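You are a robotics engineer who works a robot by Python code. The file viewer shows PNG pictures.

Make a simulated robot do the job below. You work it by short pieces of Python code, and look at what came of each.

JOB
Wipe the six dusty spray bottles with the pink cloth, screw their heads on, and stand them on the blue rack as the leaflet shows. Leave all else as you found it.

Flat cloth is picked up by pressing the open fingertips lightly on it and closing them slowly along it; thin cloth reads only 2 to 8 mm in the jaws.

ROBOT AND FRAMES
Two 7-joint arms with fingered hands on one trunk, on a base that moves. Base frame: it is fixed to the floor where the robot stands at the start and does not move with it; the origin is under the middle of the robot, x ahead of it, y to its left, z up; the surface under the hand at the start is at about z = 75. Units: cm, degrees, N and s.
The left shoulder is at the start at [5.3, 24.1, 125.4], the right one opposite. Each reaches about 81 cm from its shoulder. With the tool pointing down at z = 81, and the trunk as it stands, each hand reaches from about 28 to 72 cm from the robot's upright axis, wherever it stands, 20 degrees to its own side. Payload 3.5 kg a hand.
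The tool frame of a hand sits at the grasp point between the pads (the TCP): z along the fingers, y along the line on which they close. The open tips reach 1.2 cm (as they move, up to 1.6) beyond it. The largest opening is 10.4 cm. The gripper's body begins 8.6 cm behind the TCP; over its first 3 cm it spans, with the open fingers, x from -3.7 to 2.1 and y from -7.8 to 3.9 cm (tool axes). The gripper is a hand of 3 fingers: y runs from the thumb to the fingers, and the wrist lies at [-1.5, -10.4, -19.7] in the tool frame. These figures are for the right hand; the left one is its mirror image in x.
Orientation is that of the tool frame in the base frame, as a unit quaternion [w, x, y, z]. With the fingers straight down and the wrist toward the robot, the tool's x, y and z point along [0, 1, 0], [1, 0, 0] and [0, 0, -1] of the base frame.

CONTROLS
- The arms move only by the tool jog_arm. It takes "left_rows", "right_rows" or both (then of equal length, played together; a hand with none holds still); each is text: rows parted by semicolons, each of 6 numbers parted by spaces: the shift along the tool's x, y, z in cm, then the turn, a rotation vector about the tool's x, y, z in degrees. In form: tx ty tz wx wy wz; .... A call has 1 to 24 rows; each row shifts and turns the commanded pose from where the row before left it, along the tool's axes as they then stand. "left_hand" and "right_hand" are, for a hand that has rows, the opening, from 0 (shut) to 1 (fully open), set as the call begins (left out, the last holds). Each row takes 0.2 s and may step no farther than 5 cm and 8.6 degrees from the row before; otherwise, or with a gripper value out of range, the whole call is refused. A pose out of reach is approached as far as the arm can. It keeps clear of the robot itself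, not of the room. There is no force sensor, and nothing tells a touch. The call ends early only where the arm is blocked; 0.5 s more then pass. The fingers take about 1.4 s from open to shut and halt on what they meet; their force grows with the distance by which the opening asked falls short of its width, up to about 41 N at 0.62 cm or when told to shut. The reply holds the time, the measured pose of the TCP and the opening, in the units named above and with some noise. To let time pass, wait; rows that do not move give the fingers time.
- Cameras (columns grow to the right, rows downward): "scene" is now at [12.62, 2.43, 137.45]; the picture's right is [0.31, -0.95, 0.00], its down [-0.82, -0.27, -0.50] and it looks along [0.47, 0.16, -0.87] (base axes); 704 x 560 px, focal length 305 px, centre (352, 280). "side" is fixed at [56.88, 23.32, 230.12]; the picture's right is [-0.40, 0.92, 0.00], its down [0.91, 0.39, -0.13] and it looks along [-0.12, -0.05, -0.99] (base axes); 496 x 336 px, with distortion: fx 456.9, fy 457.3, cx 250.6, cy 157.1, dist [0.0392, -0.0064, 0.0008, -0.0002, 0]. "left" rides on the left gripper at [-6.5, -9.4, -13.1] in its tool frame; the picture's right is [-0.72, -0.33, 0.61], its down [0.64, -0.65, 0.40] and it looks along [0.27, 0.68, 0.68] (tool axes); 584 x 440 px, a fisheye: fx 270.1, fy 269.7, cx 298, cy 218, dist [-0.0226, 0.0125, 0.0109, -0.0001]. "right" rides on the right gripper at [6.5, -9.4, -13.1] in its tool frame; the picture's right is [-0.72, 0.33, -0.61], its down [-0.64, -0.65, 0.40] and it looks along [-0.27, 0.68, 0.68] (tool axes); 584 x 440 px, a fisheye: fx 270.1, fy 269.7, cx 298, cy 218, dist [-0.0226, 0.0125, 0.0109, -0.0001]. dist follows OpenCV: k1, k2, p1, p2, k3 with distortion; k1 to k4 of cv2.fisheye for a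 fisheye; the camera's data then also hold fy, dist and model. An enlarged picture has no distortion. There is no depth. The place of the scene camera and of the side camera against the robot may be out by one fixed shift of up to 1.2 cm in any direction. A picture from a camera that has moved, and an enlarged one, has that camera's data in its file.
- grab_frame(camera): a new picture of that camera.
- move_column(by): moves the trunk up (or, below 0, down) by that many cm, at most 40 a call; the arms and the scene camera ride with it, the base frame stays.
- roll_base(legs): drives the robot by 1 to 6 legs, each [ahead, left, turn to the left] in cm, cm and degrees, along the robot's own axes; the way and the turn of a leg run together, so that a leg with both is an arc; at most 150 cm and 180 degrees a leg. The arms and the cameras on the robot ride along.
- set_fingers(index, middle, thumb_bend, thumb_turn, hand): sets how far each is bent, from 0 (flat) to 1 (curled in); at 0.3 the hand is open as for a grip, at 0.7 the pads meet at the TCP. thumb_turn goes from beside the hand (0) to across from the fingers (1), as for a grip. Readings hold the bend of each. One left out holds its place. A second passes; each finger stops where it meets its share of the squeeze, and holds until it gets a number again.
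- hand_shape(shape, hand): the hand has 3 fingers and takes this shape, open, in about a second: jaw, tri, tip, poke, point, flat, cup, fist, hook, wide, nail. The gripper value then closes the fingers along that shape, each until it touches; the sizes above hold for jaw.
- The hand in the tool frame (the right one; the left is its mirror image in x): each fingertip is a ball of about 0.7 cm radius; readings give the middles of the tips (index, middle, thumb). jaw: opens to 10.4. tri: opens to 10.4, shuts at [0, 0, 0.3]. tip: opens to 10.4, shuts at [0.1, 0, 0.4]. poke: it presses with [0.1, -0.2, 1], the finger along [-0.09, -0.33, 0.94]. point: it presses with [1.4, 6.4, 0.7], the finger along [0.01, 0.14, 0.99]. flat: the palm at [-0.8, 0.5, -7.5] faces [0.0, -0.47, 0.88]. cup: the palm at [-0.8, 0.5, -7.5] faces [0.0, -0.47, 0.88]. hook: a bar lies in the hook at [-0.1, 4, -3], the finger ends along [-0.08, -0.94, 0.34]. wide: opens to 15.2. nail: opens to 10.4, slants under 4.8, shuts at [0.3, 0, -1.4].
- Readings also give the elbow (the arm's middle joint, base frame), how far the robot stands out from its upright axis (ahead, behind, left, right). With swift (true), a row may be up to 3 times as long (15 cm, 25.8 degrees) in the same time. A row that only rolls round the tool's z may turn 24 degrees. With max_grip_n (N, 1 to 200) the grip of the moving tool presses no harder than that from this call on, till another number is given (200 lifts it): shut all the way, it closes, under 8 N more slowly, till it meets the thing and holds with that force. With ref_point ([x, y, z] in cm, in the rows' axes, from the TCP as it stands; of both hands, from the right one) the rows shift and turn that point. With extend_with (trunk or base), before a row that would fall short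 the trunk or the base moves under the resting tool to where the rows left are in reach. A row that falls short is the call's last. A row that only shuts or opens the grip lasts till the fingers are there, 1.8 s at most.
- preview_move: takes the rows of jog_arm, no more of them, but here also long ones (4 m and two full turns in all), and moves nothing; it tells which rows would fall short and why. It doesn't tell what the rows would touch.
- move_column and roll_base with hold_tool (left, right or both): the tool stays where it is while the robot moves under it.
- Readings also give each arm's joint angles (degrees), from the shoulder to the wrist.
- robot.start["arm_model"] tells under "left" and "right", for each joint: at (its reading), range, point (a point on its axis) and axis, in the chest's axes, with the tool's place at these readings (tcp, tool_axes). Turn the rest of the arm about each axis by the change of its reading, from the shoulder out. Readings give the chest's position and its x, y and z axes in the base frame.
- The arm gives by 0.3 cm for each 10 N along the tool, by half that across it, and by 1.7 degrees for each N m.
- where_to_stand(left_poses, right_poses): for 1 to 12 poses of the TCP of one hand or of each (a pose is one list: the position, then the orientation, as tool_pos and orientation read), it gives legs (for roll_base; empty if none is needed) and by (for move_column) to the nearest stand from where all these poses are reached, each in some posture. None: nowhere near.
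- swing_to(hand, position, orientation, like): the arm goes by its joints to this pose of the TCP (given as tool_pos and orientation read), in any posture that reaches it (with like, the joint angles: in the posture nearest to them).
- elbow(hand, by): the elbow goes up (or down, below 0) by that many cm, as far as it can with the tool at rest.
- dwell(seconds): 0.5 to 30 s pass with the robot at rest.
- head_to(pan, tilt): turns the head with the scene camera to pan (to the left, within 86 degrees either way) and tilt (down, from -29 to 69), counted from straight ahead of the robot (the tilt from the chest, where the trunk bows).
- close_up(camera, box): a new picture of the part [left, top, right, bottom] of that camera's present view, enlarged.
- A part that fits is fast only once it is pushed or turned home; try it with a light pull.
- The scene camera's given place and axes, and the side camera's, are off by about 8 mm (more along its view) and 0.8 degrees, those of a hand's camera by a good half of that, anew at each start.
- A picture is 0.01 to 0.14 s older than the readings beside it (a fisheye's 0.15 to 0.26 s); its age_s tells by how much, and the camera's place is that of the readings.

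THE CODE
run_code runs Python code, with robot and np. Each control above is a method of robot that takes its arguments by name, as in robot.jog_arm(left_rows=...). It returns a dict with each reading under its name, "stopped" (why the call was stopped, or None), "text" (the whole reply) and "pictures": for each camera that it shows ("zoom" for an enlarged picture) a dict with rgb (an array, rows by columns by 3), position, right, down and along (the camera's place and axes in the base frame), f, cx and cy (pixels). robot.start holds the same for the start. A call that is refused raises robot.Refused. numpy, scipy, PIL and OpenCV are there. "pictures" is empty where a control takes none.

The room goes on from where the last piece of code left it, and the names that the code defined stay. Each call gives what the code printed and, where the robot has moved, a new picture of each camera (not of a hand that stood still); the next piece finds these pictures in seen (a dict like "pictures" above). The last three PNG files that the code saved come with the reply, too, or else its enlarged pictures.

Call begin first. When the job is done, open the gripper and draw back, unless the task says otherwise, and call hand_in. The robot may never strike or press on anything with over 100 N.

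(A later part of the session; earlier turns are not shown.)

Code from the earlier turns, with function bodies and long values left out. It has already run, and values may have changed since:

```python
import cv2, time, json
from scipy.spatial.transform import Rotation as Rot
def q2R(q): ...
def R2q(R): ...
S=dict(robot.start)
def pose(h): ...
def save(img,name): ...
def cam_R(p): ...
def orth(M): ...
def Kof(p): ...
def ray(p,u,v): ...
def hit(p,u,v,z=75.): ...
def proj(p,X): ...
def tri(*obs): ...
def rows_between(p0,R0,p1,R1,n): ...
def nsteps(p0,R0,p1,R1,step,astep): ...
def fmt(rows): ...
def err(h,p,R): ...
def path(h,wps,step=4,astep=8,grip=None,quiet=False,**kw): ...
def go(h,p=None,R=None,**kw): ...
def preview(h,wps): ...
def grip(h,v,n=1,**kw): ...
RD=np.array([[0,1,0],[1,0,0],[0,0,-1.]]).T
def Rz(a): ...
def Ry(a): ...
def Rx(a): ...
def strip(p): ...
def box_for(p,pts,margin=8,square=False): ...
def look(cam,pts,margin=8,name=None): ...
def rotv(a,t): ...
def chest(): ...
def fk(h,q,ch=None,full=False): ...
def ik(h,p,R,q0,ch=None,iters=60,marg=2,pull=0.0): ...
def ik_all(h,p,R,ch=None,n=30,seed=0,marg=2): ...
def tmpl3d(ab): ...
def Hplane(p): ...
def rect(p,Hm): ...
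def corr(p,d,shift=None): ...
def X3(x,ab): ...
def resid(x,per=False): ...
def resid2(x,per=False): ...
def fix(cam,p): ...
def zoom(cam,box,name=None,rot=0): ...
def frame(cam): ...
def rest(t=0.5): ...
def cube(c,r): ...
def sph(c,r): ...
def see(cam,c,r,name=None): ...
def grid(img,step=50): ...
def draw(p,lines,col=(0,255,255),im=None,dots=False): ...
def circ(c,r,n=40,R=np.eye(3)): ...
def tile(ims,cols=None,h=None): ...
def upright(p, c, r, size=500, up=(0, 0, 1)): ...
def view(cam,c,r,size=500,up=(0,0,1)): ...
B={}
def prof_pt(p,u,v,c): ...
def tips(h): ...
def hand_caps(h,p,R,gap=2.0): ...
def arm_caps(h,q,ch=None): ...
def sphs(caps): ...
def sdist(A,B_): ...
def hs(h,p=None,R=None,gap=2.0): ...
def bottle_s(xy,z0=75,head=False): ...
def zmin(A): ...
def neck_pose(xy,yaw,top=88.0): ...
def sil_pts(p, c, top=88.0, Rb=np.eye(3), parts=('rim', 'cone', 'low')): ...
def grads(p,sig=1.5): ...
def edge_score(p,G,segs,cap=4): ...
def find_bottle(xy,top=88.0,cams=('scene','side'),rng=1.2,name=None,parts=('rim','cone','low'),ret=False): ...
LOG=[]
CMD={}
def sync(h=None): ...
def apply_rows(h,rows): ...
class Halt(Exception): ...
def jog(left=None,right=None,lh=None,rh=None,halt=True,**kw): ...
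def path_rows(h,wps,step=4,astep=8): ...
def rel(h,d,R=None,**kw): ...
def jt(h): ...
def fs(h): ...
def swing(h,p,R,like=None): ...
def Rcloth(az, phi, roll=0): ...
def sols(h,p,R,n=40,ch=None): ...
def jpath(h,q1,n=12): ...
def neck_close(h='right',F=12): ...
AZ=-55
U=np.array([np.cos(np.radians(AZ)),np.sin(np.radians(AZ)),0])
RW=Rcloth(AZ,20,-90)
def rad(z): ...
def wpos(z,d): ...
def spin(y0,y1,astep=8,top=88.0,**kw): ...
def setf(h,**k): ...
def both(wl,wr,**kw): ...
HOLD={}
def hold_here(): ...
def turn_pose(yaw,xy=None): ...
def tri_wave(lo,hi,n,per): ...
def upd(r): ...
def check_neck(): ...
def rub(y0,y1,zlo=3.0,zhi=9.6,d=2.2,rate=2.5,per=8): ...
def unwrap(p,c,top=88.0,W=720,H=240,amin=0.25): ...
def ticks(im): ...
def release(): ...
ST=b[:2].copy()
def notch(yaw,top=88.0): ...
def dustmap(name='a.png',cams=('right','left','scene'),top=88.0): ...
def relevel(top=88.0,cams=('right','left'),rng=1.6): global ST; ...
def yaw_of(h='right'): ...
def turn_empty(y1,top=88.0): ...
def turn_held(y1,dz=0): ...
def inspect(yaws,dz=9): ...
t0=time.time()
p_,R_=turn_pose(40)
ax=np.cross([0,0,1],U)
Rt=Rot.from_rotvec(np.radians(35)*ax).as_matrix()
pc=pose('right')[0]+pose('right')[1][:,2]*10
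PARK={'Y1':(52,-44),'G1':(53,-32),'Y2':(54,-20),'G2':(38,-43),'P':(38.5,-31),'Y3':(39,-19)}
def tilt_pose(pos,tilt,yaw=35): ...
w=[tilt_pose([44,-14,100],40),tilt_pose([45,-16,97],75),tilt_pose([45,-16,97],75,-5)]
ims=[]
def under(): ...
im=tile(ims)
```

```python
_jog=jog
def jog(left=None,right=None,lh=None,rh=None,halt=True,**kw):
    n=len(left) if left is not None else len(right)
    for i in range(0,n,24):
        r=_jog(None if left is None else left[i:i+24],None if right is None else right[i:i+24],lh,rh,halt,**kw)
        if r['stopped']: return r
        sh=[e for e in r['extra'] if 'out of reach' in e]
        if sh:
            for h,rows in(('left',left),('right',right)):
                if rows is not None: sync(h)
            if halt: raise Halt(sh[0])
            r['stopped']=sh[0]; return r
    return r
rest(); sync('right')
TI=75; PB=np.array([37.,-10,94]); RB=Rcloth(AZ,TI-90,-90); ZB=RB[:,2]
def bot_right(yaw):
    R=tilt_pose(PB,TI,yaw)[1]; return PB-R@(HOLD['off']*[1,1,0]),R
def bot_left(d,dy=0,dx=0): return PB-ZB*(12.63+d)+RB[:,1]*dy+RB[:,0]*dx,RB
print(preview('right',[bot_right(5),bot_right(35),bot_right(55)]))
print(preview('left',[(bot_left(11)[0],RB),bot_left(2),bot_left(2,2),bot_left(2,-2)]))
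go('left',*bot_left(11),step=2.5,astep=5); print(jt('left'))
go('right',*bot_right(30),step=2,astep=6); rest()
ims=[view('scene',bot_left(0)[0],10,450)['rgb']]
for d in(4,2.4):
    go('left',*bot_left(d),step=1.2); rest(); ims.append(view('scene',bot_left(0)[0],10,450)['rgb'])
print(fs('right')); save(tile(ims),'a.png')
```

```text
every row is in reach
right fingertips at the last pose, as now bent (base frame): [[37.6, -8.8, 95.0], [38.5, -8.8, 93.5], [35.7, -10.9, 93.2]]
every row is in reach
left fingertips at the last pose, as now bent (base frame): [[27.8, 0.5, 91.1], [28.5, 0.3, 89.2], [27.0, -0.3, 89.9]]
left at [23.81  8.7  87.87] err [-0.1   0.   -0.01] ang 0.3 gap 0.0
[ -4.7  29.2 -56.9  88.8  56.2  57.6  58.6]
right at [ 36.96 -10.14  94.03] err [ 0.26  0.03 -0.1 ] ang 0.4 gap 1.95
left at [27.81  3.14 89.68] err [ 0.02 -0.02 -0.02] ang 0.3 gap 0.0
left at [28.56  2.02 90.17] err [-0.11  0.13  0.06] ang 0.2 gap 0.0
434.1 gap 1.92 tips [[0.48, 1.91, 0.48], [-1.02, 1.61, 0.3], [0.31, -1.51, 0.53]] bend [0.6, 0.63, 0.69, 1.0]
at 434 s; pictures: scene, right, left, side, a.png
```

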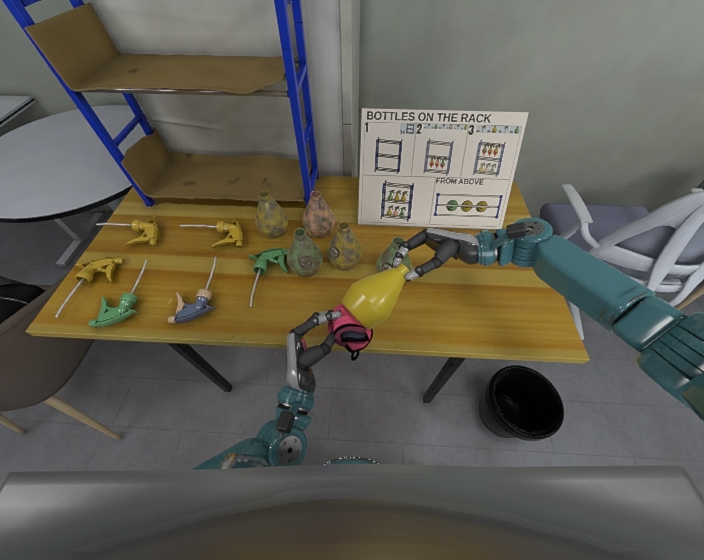

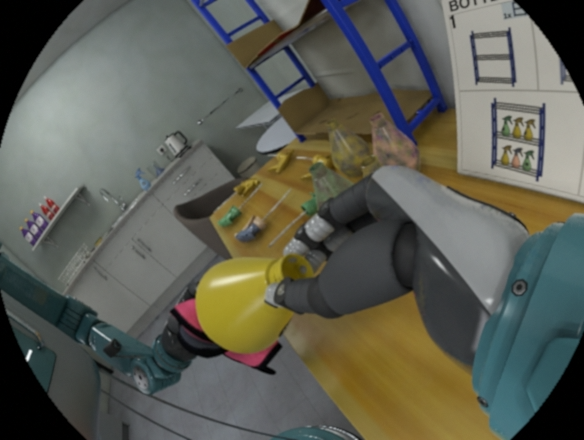

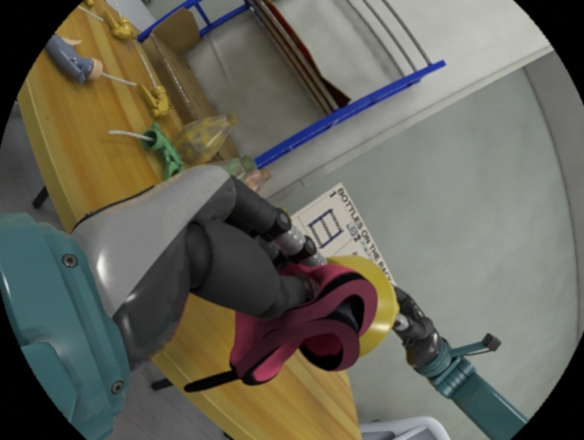

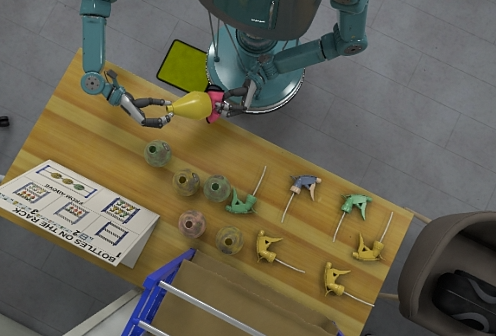

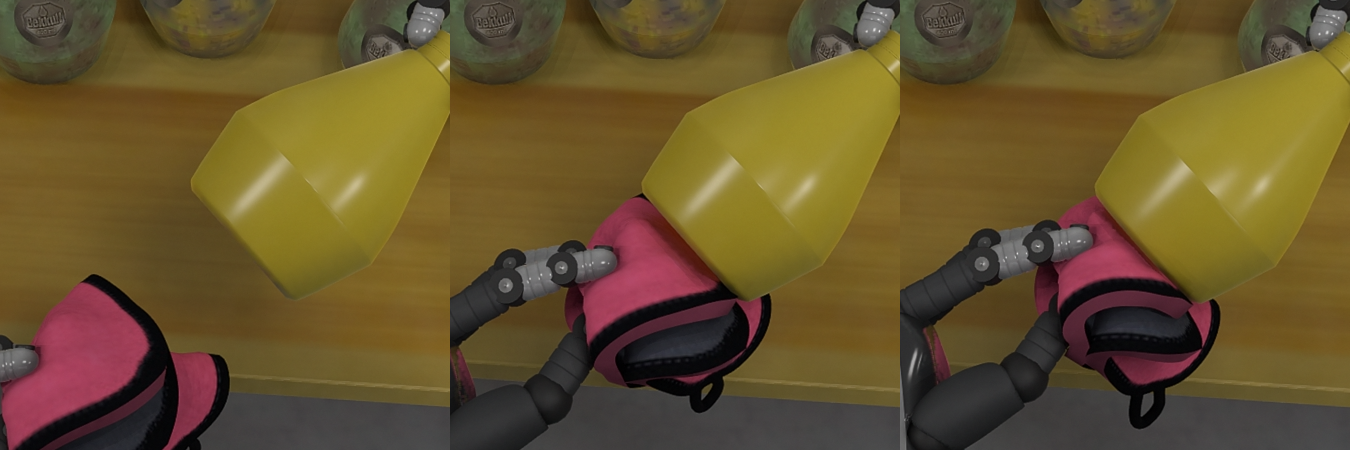

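```python
def rub_bottom(n=24,d=2.3,ay=1.8,axx=1.0,yaws=(15,50)):
    go('left',*bot_left(d),step=1.5,quiet=True)
    for i in range(0,n,12):
        k=np.arange(i+1,i+13)
        both([bot_left(d,ay*np.sin(2*np.pi*j/6),axx*np.sin(2*np.pi*j/12)) for j in k],[bot_right((yaws[0]+yaws[1])/2+(yaws[1]-yaws[0])/2*np.sin(2*np.pi*j/24)) for j in k]); print(fs('right'))
        if not check_neck(): break
    go('left',*bot_left(11,-1.5,3),step=2,quiet=True); rest()
def under(): 
    pc=pose('right')[0]+pose('right')[1][:,2]*12.3
    return view('left',pc,6,450)['rgb']
t0=time.time(); rub_bottom(); save(np.clip(under()*1.4,0,255).astype(np.uint8),'a.png'); print(time.time()-t0)
```

```text
440.0 gap 1.94 tips [[0.65, 1.65, 0.35], [-1.18, 1.9, 0.25], [-0.61, -1.5, 0.47]] bend [0.62, 0.61, 0.7, 1.0]
443.0 gap 1.95 tips [[0.63, 1.78, 0.41], [-1.1, 2.1, 0.41], [-0.6, -1.42, 0.55]] bend [0.61, 0.6, 0.7, 1.0]
135.25843000411987
at 446 s; pictures: scene, left, side, a.png
```

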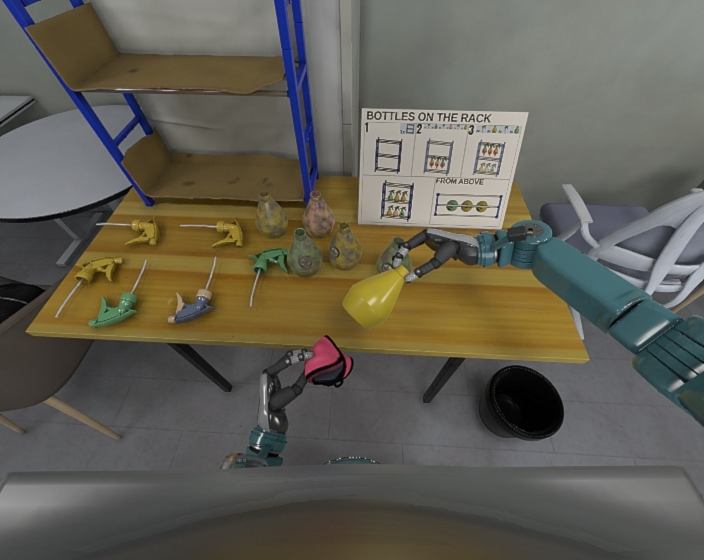

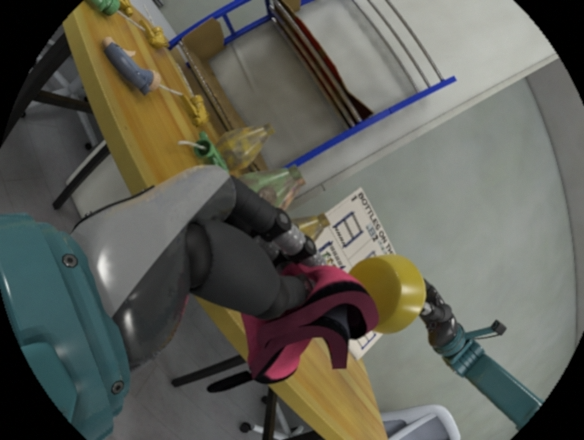

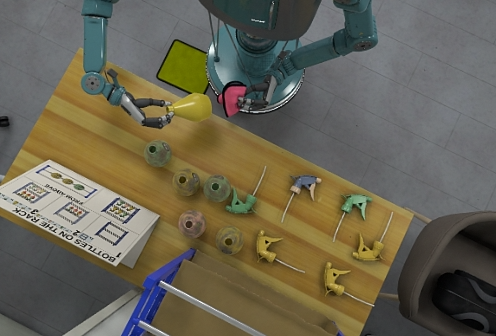

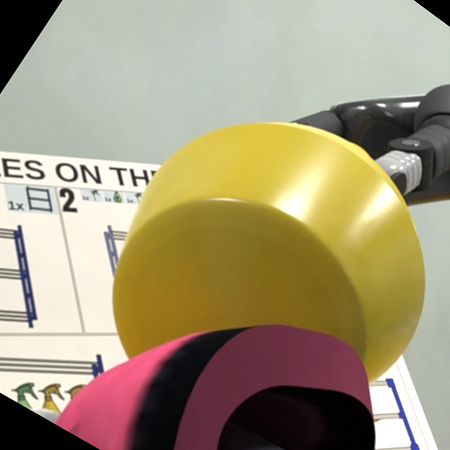

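```python
t0=time.time()
go('left',wpos(5,12),RW,step=3,astep=6,quiet=True); rest(); im=under()
def held_axis(cams=('right',)):
    # belly offset of the held bottle against the tool axis, from the hand camera
    p,R=pose('right'); neck=p+R@(HOLD['off']-[0,0,0.75]); pc=see('right',p+R[:,2]*6,8.5); best=np.zeros(2)
    for sig,r,st in[(3,12,2),(1.5,2,0.5)]:
        G=grads(pc,sig); g=np.arange(-r,r+1e-6,st); cs=[best+[a,b] for a in g for b in g]
        Rb=lambda c:R@Rx(180)@Rx(c[0])@Ry(c[1])
        piv=p+R@HOLD['off']
        sc=[edge_score(pc,G,sil_pts(pc,piv+Rb(c)[:,2]*0.75,Rb=Rb(c),parts=('cone','low'))) for c in cs]; best=cs[int(np.argmax(sc))]
    return best,draw(pc,sil_pts(pc,piv+Rb(best)[:,2]*0.75,Rb=Rb(best)))
p_,R_=turn_pose(30,(38,-14)); go('right',p_+[0,0,7],R_,step=2.5,astep=7,quiet=True); rest()
tl,im2=held_axis(); print('tilt in hand',tl)
def set_down(xy,via,yaw=20,dz=3,tl=(0,0)):
    w=[(turn_pose(yaw,v)[0]+[0,0,dz],turn_pose(yaw)[1]) for v in list(via)+[xy]]
    path('right',w,step=3,quiet=True)
    p_,R_=turn_pose(yaw,xy); Rc=R_@Rx(180)@Rx(tl[0])@Ry(tl[1])@Rx(180); R2=R_@Rc.T@R_
    go('right',p_+[0,0,1],R2,step=1.2,quiet=True); go('right',p_+[0,0,-0.02],R2,step=0.5,quiet=True)
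    release(); rel('right',[0,0,6],step=2.5,quiet=True)
set_down(PARK['Y1'],[(38,-30)],tl=tl); rest()
B['Y1'],ims=find_bottle(PARK['Y1'],cams=('right','scene'),ret=True); print(B['Y1'],time.time()-t0)
save(tile([im,im2]+ims,2,450),'a.png')
```

```text
tilt in hand [1.  9.5]
NOTE: ['right hand out of reach, approached as far as the arm can: row 1 (row 1: the arm is stretched; short by 0.4 cm and 0.0 degrees)']
Traceback (most recent call last):
  File "code66", line 19, in set_down
    go('right',p_+[0,0,1],R2,step=1.2,quiet=True); go('right',p_+[0,0,-0.02],R2,step=0.5,quiet=True)
                                                   ~~^^^^^^^^^^^^^^^^^^^^^^^^^^^^^^^^^^^^^^^^^^^^^^^
  File "code4", line 42, in go
    def go(h,p=None,R=None,**kw): return path(h,[(p,R)],**kw)
                                         ~~~~^^^^^^^^^^^^^^^^
  File "code4", line 38, in path
    r=jog(**{h:rows,('lh' if h=='left' else 'rh'):grip},**kw)
  File "code64", line 12, in jog
    if halt: raise Halt(sh[0])
             ^^^^^^^^^^^^^^^^^
Halt: right hand out of reach, approached as far as the arm can: row 1 (row 1: the arm is stretched; short by 0.4 cm and 0.0 degrees)
at 460 s; pictures: scene, right, left, side, 783_zoom.png, 787_zoom.png
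```

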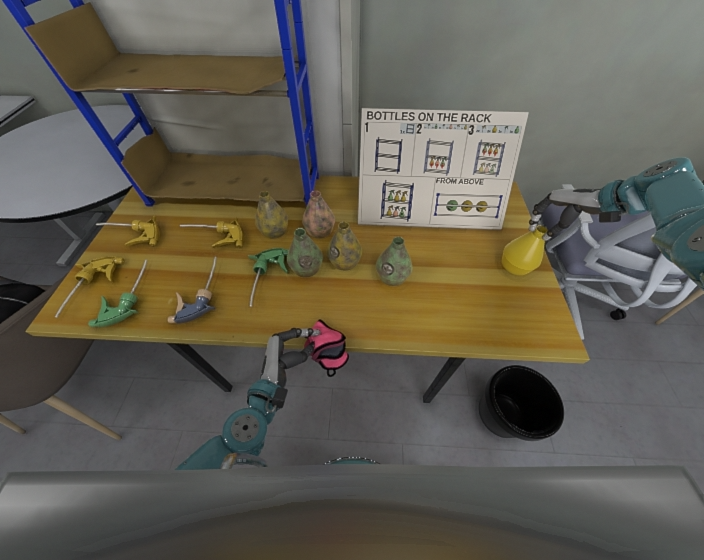

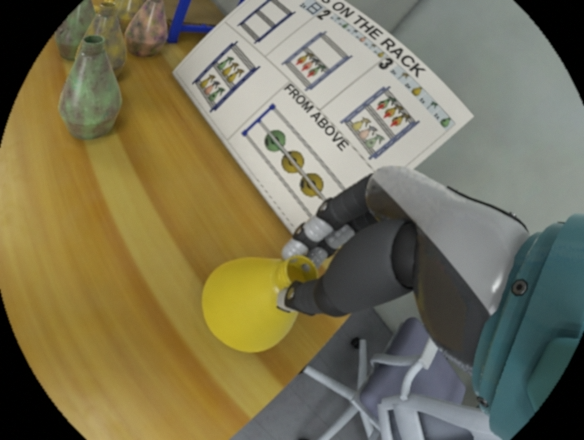

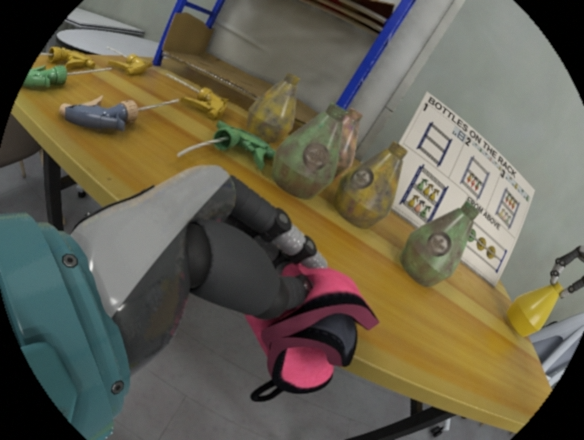

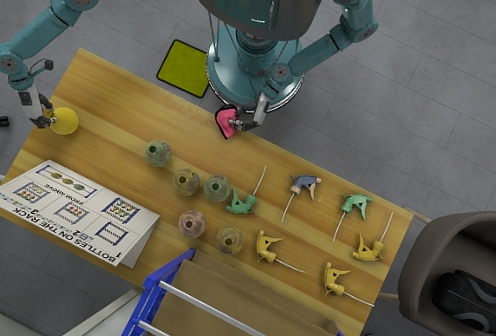

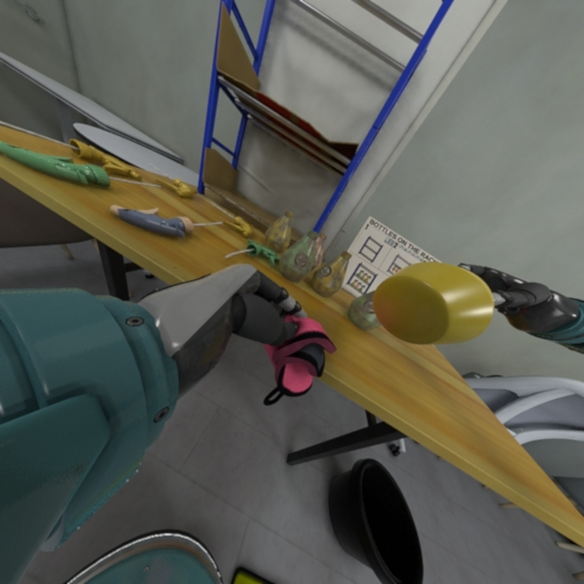

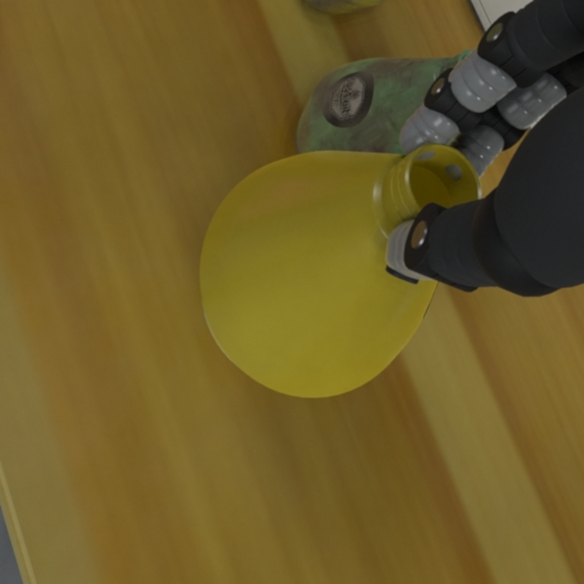

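```python
t0=time.time()
print(pose('right')[0],fs('right'))
PARK={'Y1':(50,-43.5),'G1':(52,-31.5),'Y2':(53.5,-19.5),'G2':(37.5,-42),'P':(38.5,-30),'Y3':(40,-18)}
p_,R_=turn_pose(20,PARK['Y1'])
go('right',p_+[0,0,0.9],step=1); go('right',p_,step=0.45); rest()
release(); rel('right',[0,0,6],step=2.5,quiet=True); rest()
B['Y1'],ims=find_bottle(PARK['Y1'],cams=('right','scene'),ret=True); print(B['Y1'],time.time()-t0)
save(tile([im,im2]+ims,2,450),'a.png')
```

```text
[ 51.64 -44.07  88.7 ] 460.1 gap 1.91 tips [[0.63, 1.78, 0.41], [-1.1, 2.1, 0.41], [-0.6, -1.42, 0.55]] bend [0.61, 0.6, 0.7, 1.0]
right at [ 49.76 -43.64  88.61] err [ 0.13 -0.12  0.08] ang 0.2 gap 1.91
right at [ 49.71 -43.41  87.89] err [0.08 0.11 0.26] ang 0.2 gap 1.91
[ 49.85 -43.65  88.  ] 80.68508577346802
at 470 s; pictures: scene, right, side, a.png
```

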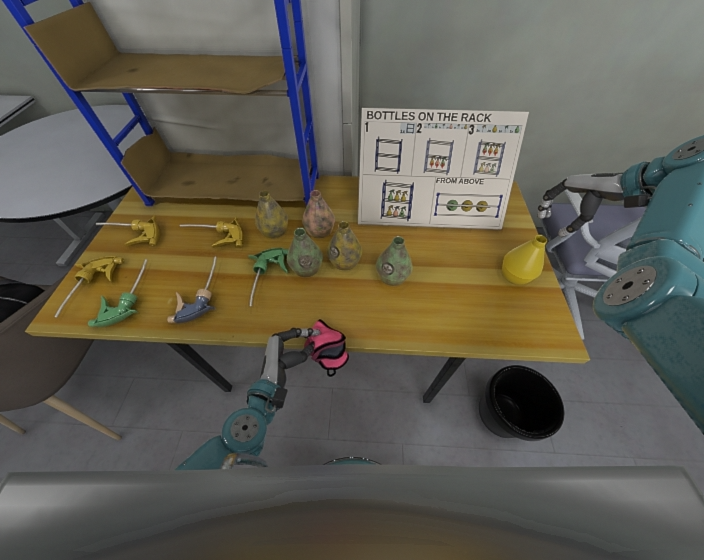

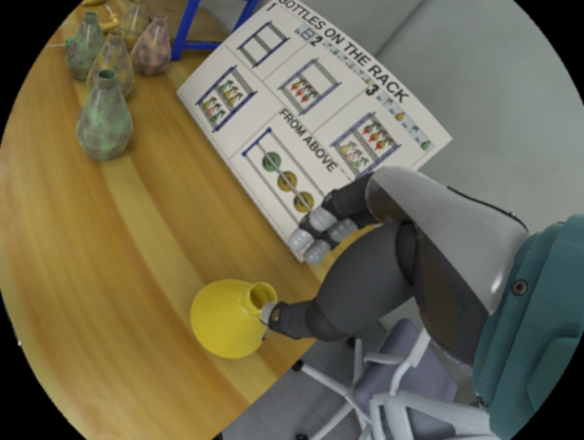

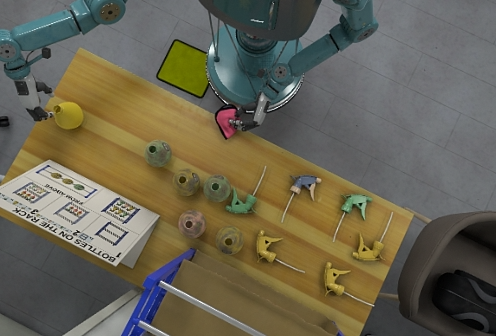

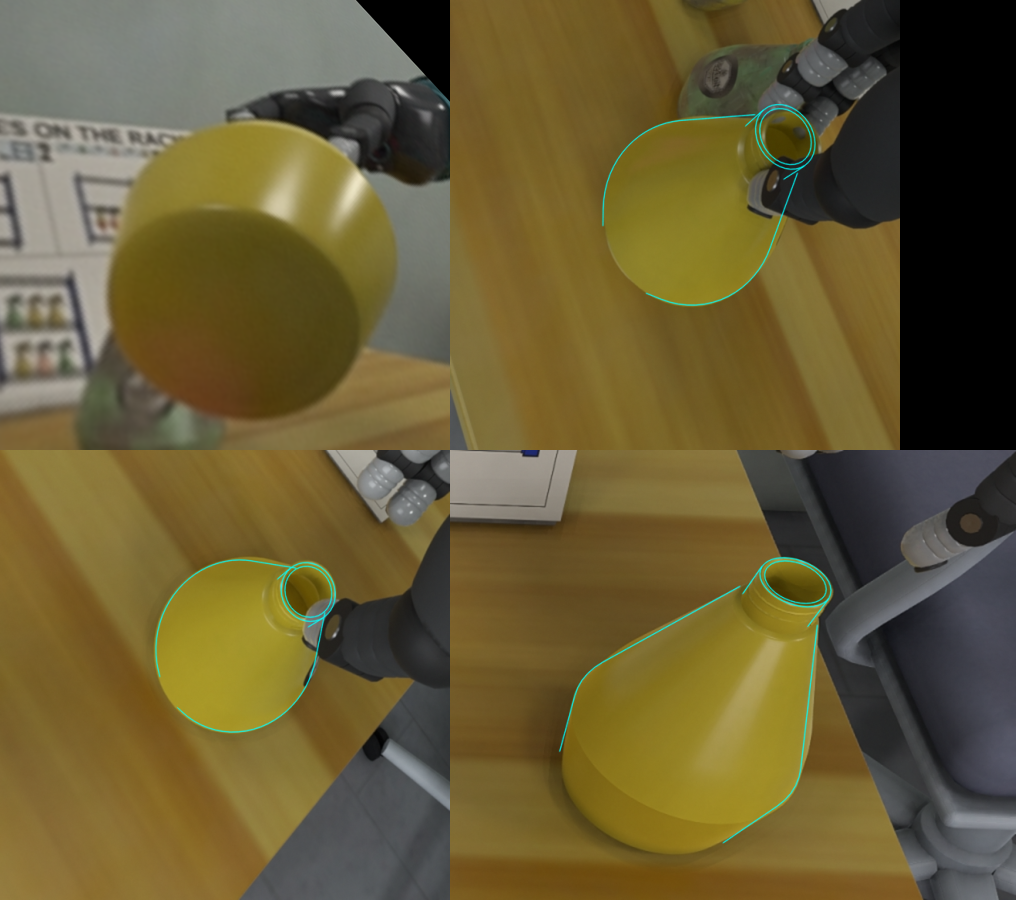

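```python
TOP={'Y1':88.,'Y2':88.,'Y3':88.,'G1':88.,'G2':88.,'P':88.45}
ST0=np.array([38.5,-5.])
def hover_find(n,yaw,cams=('right','side')):
    global ST
    top=TOP[n]; pn,Rn=neck_pose(B[n],yaw,top); p0=CMD['right'][0]; zs=max(p0[2],95)
    path('right',[([p0[0],p0[1],zs],None),([pn[0],pn[1],95],Rn),(pn+[0,0,4.5],Rn)],step=4,grip=0.45,quiet=True); rest()
    b,ims=find_bottle(B[n],top,cams=cams,rng=1.0,ret=True); print(n,'found',b,'shift',b[:2]-B[n][:2])
    save(tile(ims,h=400),'f.png')
    if np.linalg.norm(b[:2]-B[n][:2])>0.7: raise Halt('bottle not where expected')
    ST=b[:2].copy(); B[n]=b
    go('right',neck_pose(ST,yaw,top)[0]+[0,0,2],step=2,quiet=True)
def carry(xy,yaw0,yaw1,via=(),dz=1.5):
    global ST
    rel('right',[0,0,dz],step=0.8,quiet=True); pts=[ST]+[np.array(v,float) for v in via]+[np.array(xy,float)]
    L=np.r_[0,np.cumsum([np.linalg.norm(b-a) for a,b in zip(pts,pts[1:])])]; n=max(int(L[-1]/3)+1,int(abs(yaw1-yaw0)/8)+1); w=[]
    for t in np.linspace(0,1,n+1)[1:]:
        q=[np.interp(t*L[-1],L,np.array(pts)[:,k]) for k in(0,1)]; p_,R_=turn_pose(yaw0+(yaw1-yaw0)*t,q); w.append((p_+[0,0,dz],R_))
    path('right',w,step=3.5,astep=8.3,quiet=True); ST=np.array(xy,float)
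    go('right',*turn_pose(yaw1),step=0.6,quiet=True)
t0=time.time(); rest(); sync('right')
hover_find('G1',50); notch(50); carry(ST0,50,140)
rub(140,-35,d=2.0); rest()
save(dustmap(),'a.png'); print(time.time()-t0)
```

```text
G1 found [ 49.61 -11.22  88.  ] shift [-0.05 -0.1 ]
notch 482.0 gap 1.94 tips [[0.6, 1.83, 0.4], [-1.19, 2.02, 0.47], [-0.43, -1.45, 0.48]] bend [0.61, 0.6, 0.7, 1.0]
82 494.4 gap 1.04 tips [[0.58, 1.58, 0.37], [-1.5, 1.98, 0.28], [-0.04, -0.79, 0.31]] bend [0.63, 0.6, 0.71, 1.0]
neck slipping 494.4 gap 1.04 tips [[0.58, 1.58, 0.37], [-1.5, 1.98, 0.28], [-0.04, -0.79, 0.31]] bend [0.63, 0.6, 0.71, 1.0]
208.7976143360138
at 497 s; pictures: scene, right, left, side, f.png, a.png
```

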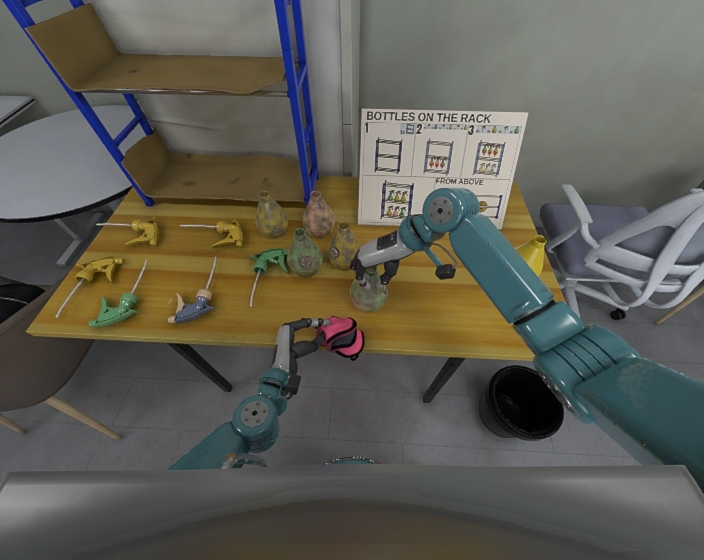

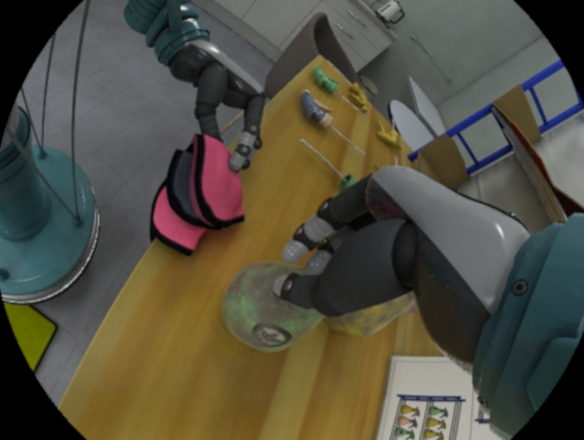

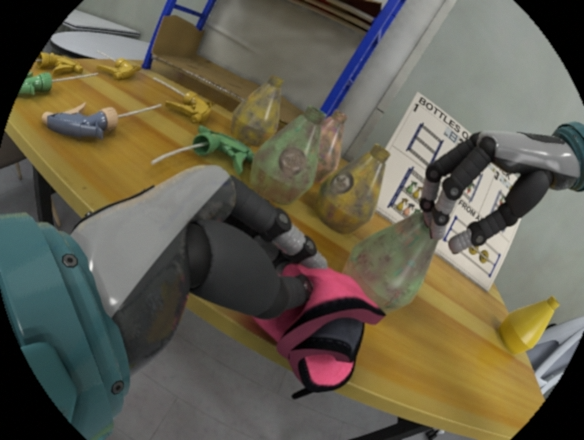

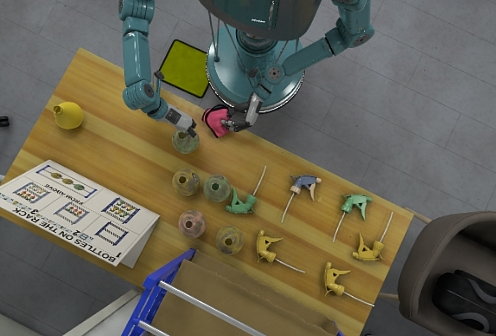

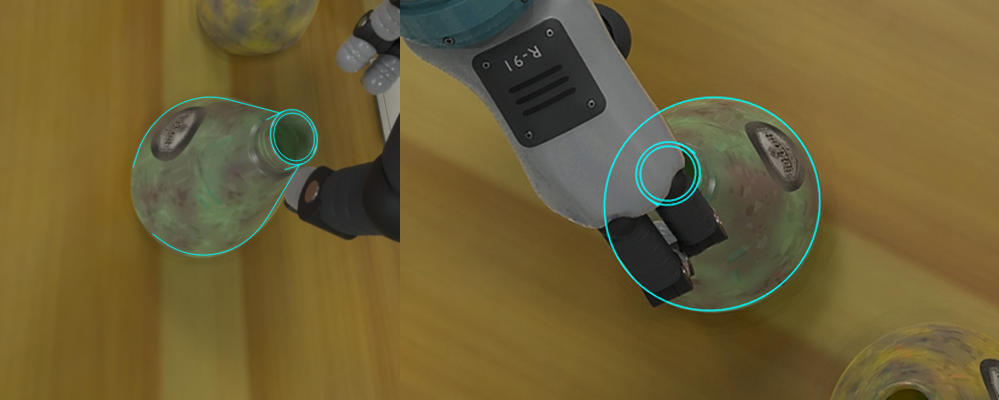

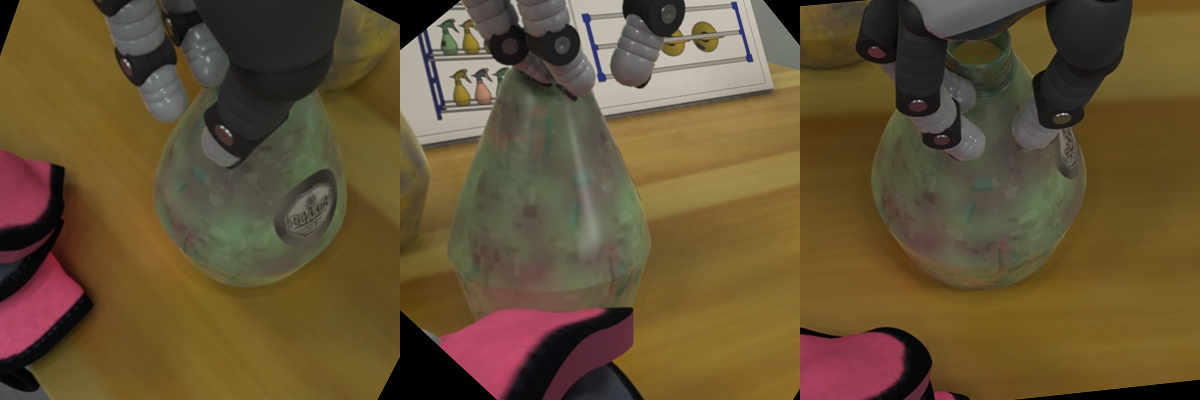

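```python
for l in LOG[-11:]: print(l['time'],l['right_tool_pos'],l['right_fingertips'],l['left_tool_pos'],l['left_fingertips'])
rel('right',[-0.5,0,6],step=1.5); grip('right',0.45); rest()
b,ims=find_bottle([42,-4.5],cams=('scene','left','right'),rng=2.0,ret=True); print(b); B['G1']=b
pl,Rl=pose('left')
save(tile(ims+[view('scene',pl+Rl[:,2]*2,9,450)['rgb'],view('right',pl+Rl[:,2]*2,9,450)['rgb']],3,450),'a.png')
```

```text
478.1 [49.5, -11.28, 87.53] [[0.61, 2.96, 0.42], [-1.07, 3.04, 0.38], [-0.03, -3.11, 0.27]] [29.9, 7.37, 79.93] [[-0.81, 0.37, 0.3], [1.16, 0.9, 0.49], [0.4, -0.77, 0.33]]
479.7 [49.52, -11.32, 87.55] [[0.59, 2.15, 0.42], [-1.1, 2.25, 0.38], [0.05, -2.32, 0.25]] [29.9, 7.37, 79.93] [[-0.81, 0.37, 0.3], [1.16, 0.9, 0.49], [0.4, -0.77, 0.33]]
480.8 [49.52, -11.31, 87.55] [[0.58, 1.69, 0.4], [-1.16, 1.6, 0.41], [0.05, -2.32, 0.25]] [29.9, 7.37, 79.93] [[-0.81, 0.37, 0.3], [1.16, 0.9, 0.49], [0.4, -0.77, 0.33]]
482.0 [49.56, -11.17, 87.72] [[0.6, 1.83, 0.4], [-1.19, 2.02, 0.47], [-0.43, -1.45, 0.48]] [29.88, 7.37, 79.93] [[-0.81, 0.37, 0.3], [1.16, 0.9, 0.49], [0.4, -0.77, 0.33]]
483.0 [49.57, -11.15, 89.12] [[0.6, 1.83, 0.4], [-1.2, 1.9, 0.35], [-0.43, -1.45, 0.48]] [29.9, 7.36, 79.93] [[-0.81, 0.37, 0.3], [1.16, 0.9, 0.49], [0.4, -0.77, 0.33]]
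485.9 [38.72, -5.34, 89.14] [[0.57, 1.9, 0.45], [-1.2, 1.9, 0.55], [-0.2, -1.62, 0.5]] [29.9, 7.37, 79.93] [[-0.81, 0.37, 0.3], [1.16, 0.9, 0.49], [0.4, -0.77, 0.33]]
487.1 [38.71, -5.42, 87.67] [[0.54, 1.82, 0.43], [-1.32, 2.21, 0.51], [-0.86, -1.36, 0.36]] [29.89, 7.36, 79.92] [[-0.81, 0.37, 0.3], [1.16, 0.9, 0.49], [0.4, -0.77, 0.33]]
489.0 [38.67, -5.42, 87.69] [[0.58, 1.58, 0.37], [-1.5, 1.98, 0.28], [-0.17, -0.82, 0.42]] [35.36, -0.33, 81.28] [[-0.81, 0.37, 0.3], [1.16, 0.9, 0.49], [0.4, -0.77, 0.33]]
494.4 [38.35, -5.33, 87.68] [[0.58, 1.58, 0.37], [-1.5, 1.98, 0.28], [-0.04, -0.79, 0.31]] [35.31, -0.36, 81.24] [[-0.81, 0.37, 0.3], [1.16, 0.9, 0.49], [0.4, -0.77, 0.33]]
495.7 [38.34, -5.34, 87.67] [[0.58, 1.58, 0.37], [-1.5, 1.98, 0.28], [-0.04, -0.79, 0.31]] [31.31, 5.22, 81.55] [[-0.81, 0.37, 0.3], [1.16, 0.9, 0.49], [0.4, -0.77, 0.33]]
496.3 [38.34, -5.34, 87.68] [[0.58, 1.58, 0.37], [-1.5, 1.98, 0.28], [-0.04, -0.79, 0.31]] [31.35, 5.22, 81.58] [[-0.81, 0.37, 0.3], [1.16, 0.9, 0.49], [0.4, -0.77, 0.33]]
right at [37.85 -5.25 93.54] err [ 0.19  0.03 -0.09] ang 0.2 gap 1.04
[42.  -4.5 88. ]
at 500 s; pictures: scene, right, side, a.png
```

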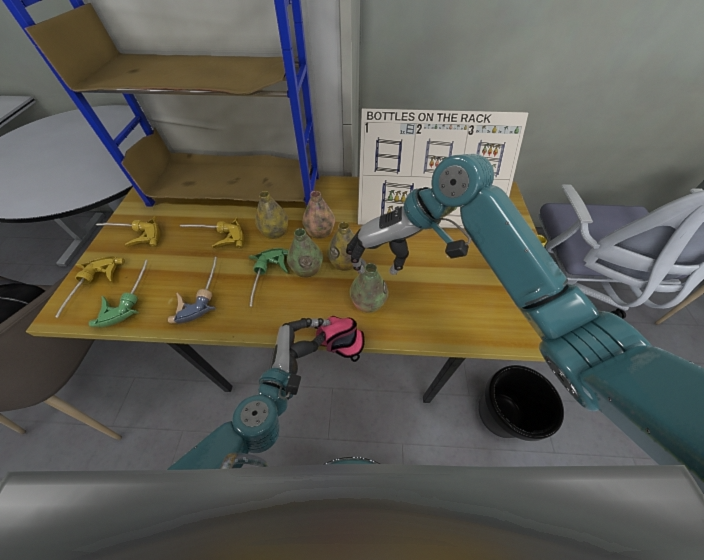

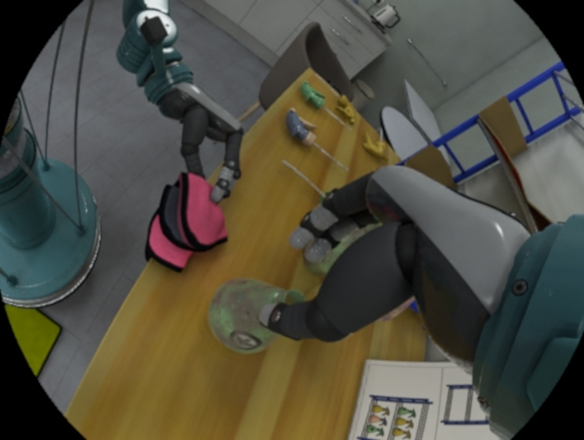

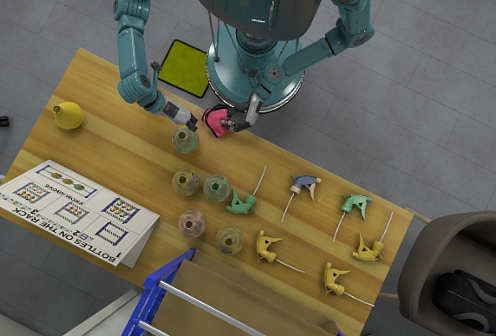

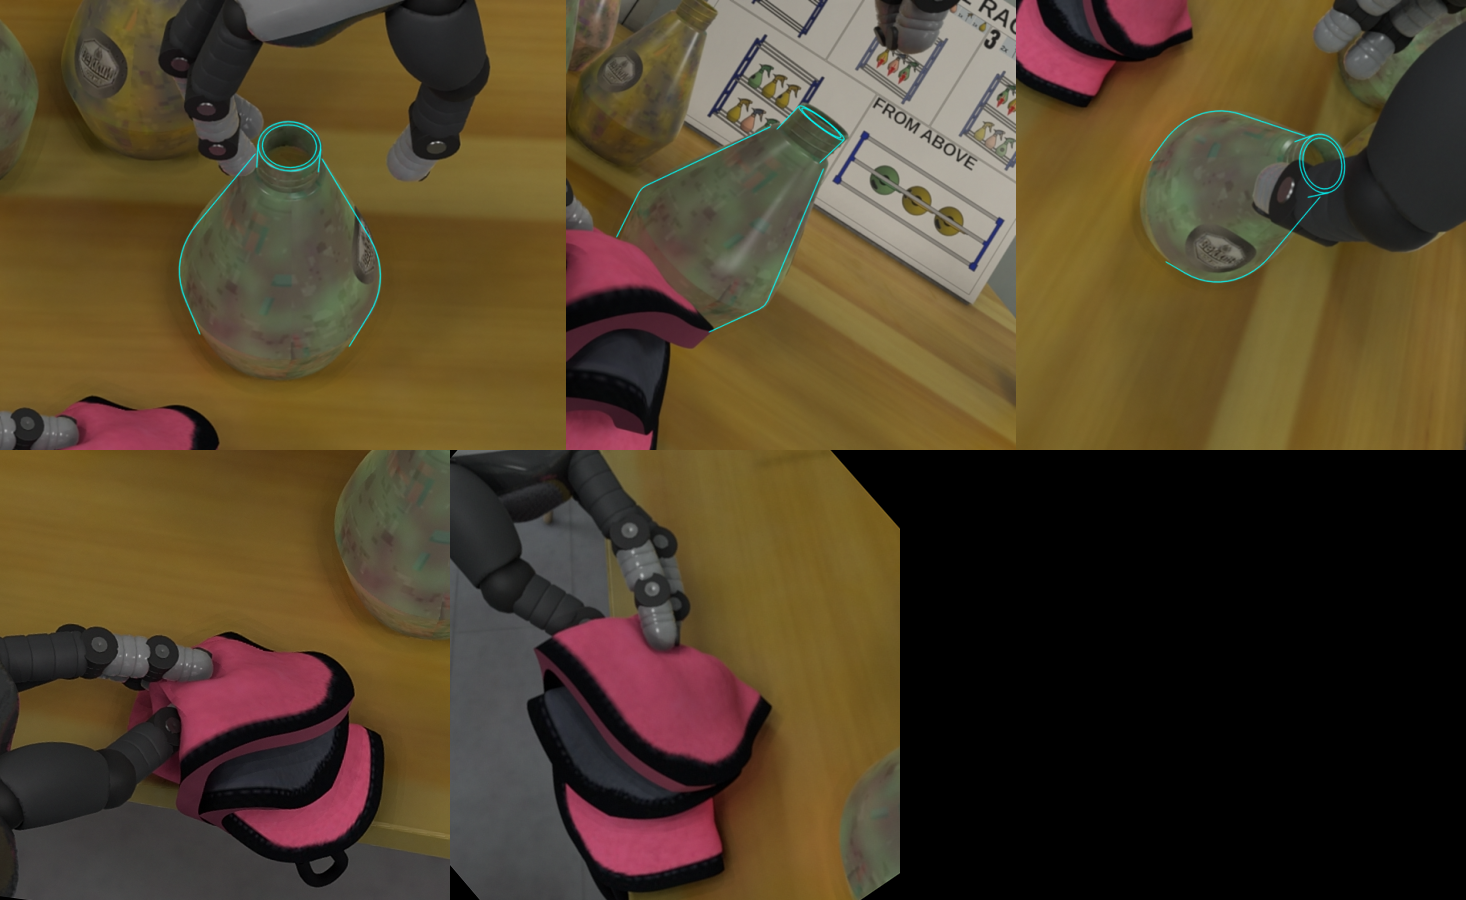

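```python
NECK=np.array([-0.08,0.1,0.38])
def notch(yaw,top=88.0):
    go('right',*neck_pose(ST,yaw,top),step=1.0,quiet=True)
    e=pose('right')[0]-CMD['right'][0]
    grip('right',0.28,max_grip_n=14)
    setf('right',index=0.625,middle=0.645)
    setf('right',thumb_bend=0.70,thumb_turn=1.0); print('notch',fs('right'),'err',e)
    hold_here()
    if not check_neck(): raise Halt('grip')
def check_neck(lim=0.75):
    ft=np.array(S['right_fingertips'])
    if abs(ft[0,1]-ft[1,1])>0.7 or S['right_finger_gap']<1.4 or abs(ft[2,0]+0.1)>lim: print('neck slipping',fs('right')); return False
    return True
def cloth_in(z,d):
    side=RW[:,1]
    path('left',[(wpos(z,d+5)-side*2.5,RW),(wpos(z,d+1.5)-side*1.5,RW),(wpos(z,d),RW)],step=1.8,quiet=True)
def rub(y0,y1,zlo=3.0,zhi=9.6,d=2.15,rate=2.5,per=8,chunk=24):
    n=int(round(abs(y1-y0)/rate/per))*per; n=max(n,per)
    zs=tri_wave(zlo,zhi,n,per); ys=np.linspace(y0,y1,n+1)[1:]
    cloth_in((zlo+zhi)/2,d); y=y0
    if check_neck():
        for i in range(0,n,chunk):
            both([(wpos(z,d),RW) for z in zs[i:i+chunk]],[turn_pose(y) for y in ys[i:i+chunk]]); y=ys[min(i+chunk-1,n-1)]; print('%.0f'%y,fs('right'))
            if not check_neck(): break
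    go('left',wpos(6.5,9),RW,step=2.5,quiet=True)
    return y
t0=time.time()
hover_find('G1',100,cams=('right','scene')); notch(100); carry(ST0,100,100,dz=0.8); print(fs('right'))
relevel(); turn_empty(138); notch(138)
y=rub(138,-35); rest()
save(dustmap(),'a.png'); print(time.time()-t0)
```

```text
G1 found [42.  -4.5 88. ] shift [0. 0.]
notch 506.6 gap 2.09 tips [[0.73, 1.93, 0.51], [-1.11, 1.81, 0.49], [-0.33, -1.58, 0.5]] bend [0.6, 0.61, 0.69, 1.0] err [ 0.07  0.08 -0.12]
509.0 gap 2.22 tips [[0.26, 1.94, 0.31], [-1.19, 1.52, 0.37], [-0.27, -1.65, 0.55]] bend [0.62, 0.64, 0.68, 1.0]
bottle at [37.95 -5.1  88.  ] moved [-0.55 -0.1 ]
notch 516.9 gap 2.12 tips [[0.77, 1.89, 0.47], [-1.17, 1.78, 0.44], [-0.25, -1.61, 0.55]] bend [0.6, 0.61, 0.69, 1.0] err [ 0.13  0.15 -0.3 ]
80 523.9 gap 2.15 tips [[0.67, 1.5, 0.32], [-1.06, 1.35, 0.29], [-0.09, -1.96, 0.59]] bend [0.65, 0.65, 0.69, 1.0]
23 529.3 gap 2.08 tips [[0.71, 2.15, 0.62], [-1.14, 1.61, 0.49], [0.26, -1.39, 0.48]] bend [0.57, 0.62, 0.69, 1.0]
-35 534.7 gap 1.02 tips [[0.72, 1.63, 0.48], [-1.17, 1.23, 0.42], [0.01, -0.77, 0.26]] bend [0.61, 0.66, 0.72, 1.0]
neck slipping 534.7 gap 1.02 tips [[0.72, 1.63, 0.48], [-1.17, 1.23, 0.42], [0.01, -0.77, 0.26]] bend [0.61, 0.66, 0.72, 1.0]
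261.8014106750488
at 537 s; pictures: scene, right, left, side, f.png, a.png
```

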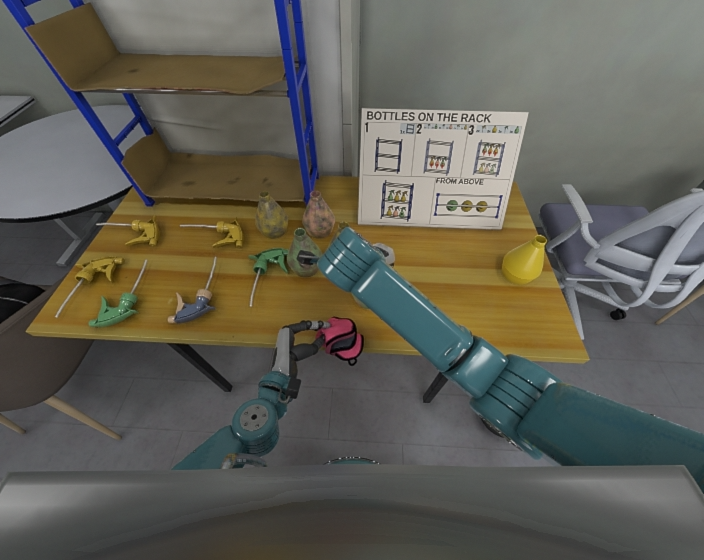

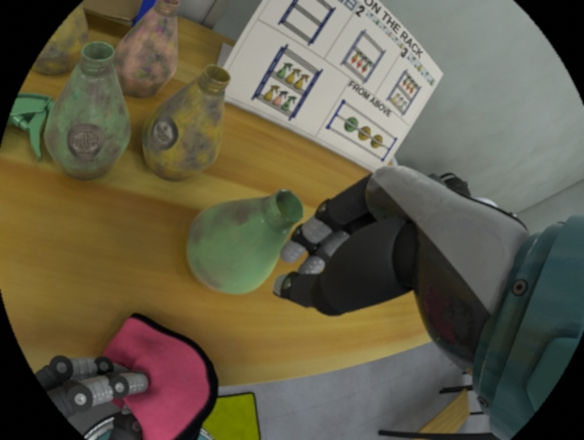

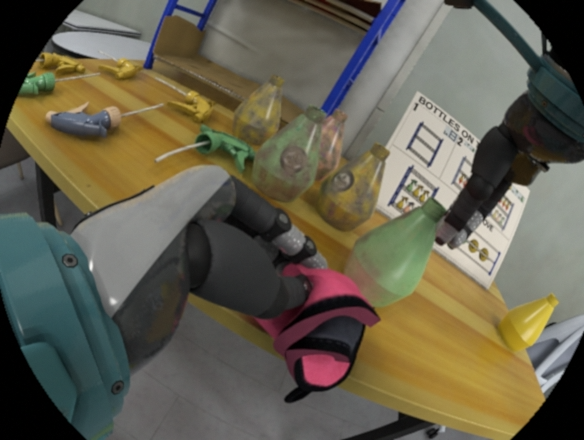

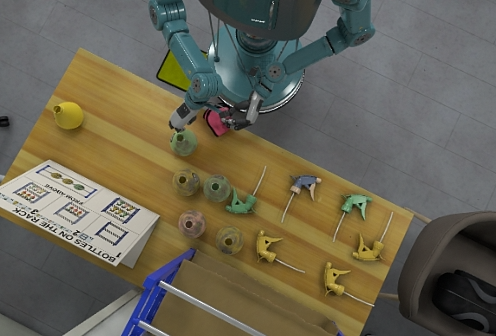

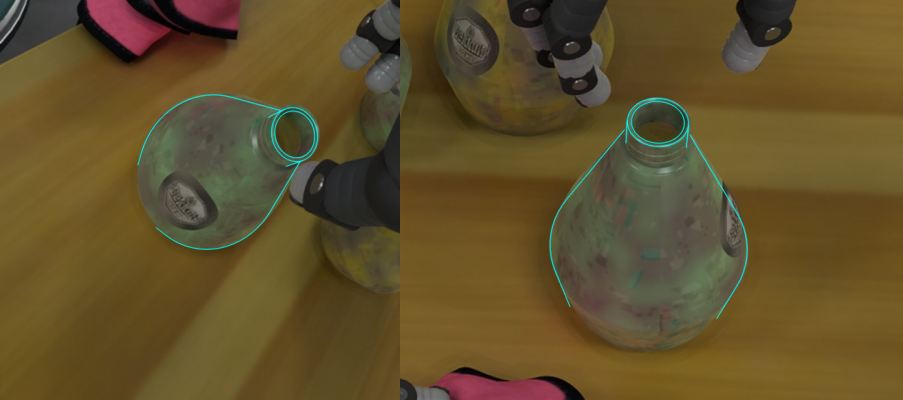

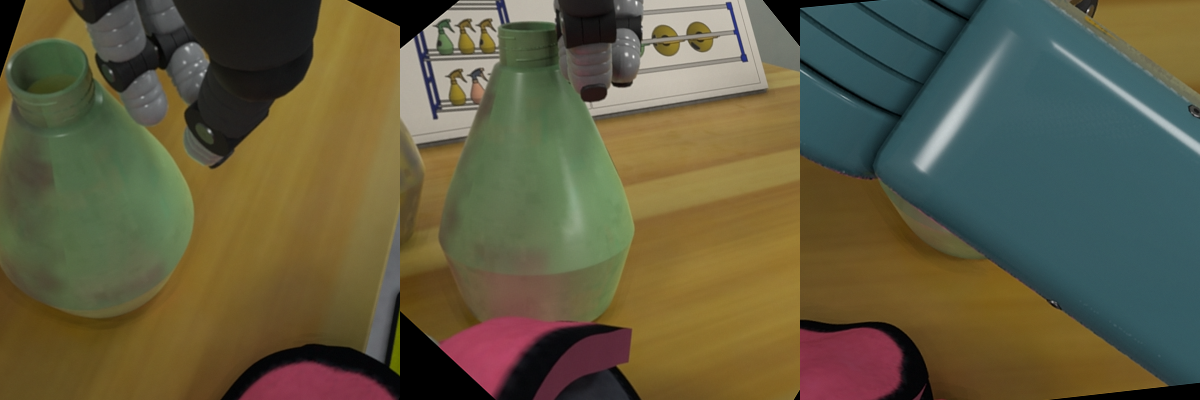

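```python
t0=time.time()
rel('right',[-0.6,-0.8,6],step=1.5,quiet=True); grip('right',0.45)
go('right',None,Rz(60)@RD,astep=8.3,quiet=True); rest()
b=find_bottle([42.5,-4],cams=('scene','left','side'),rng=2.0); print(b); B['G1']=b
hover_find('G1',110,cams=('right','scene')); notch(110); carry(ST0,110,110,dz=0.8); print(fs('right'))
relevel(); turn_empty(125); notch(125); ims=[]
for d in(6,4.5,3.3):
    go('left',wpos(6.3,d),RW,step=1.5,quiet=True); rest(); print(d,fs('right'))
    c=np.r_[ST,81]-U*4
    ims+=[view('scene',c,9,400)['rgb'],view('right',c,9,400)['rgb'],view('side',c,9,400,up=(1,0,0))['rgb']]
save(tile(ims,3),'a.png'); print(time.time()-t0)
```

```text
[43.  -4.8 88. ]
G1 found [43.05 -4.85 88.  ] shift [ 0.05 -0.05]
notch 551.0 gap 2.11 tips [[0.71, 1.98, 0.46], [-1.2, 1.76, 0.54], [-0.24, -1.58, 0.55]] bend [0.6, 0.62, 0.69, 1.0] err [ 0.21  0.19 -0.11]
553.3 gap 2.16 tips [[0.55, 1.84, 0.48], [-1.01, 1.48, 0.25], [-0.12, -1.74, 0.44]] bend [0.6, 0.64, 0.69, 1.0]
bottle at [38.35 -5.6  88.  ] moved [-0.15 -0.6 ]
notch 560.5 gap 2.11 tips [[0.68, 1.91, 0.44], [-1.13, 1.58, 0.48], [-0.19, -1.55, 0.46]] bend [0.59, 0.62, 0.69, 1.0] err [ 0.15  0.27 -0.14]
6 562.2 gap 2.11 tips [[0.68, 1.91, 0.44], [-1.13, 1.58, 0.48], [-0.19, -1.55, 0.46]] bend [0.6, 0.62, 0.69, 1.0]
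4.5 563.5 gap 2.11 tips [[0.68, 1.91, 0.44], [-1.13, 1.58, 0.48], [-0.19, -1.55, 0.46]] bend [0.6, 0.62, 0.69, 1.0]
3.3 564.7 gap 2.11 tips [[0.68, 1.91, 0.44], [-1.13, 1.58, 0.48], [-0.19, -1.55, 0.46]] bend [0.6, 0.62, 0.69, 1.0]
136.9728343486786
at 566 s; pictures: scene, right, left, side, f.png, a.png
```

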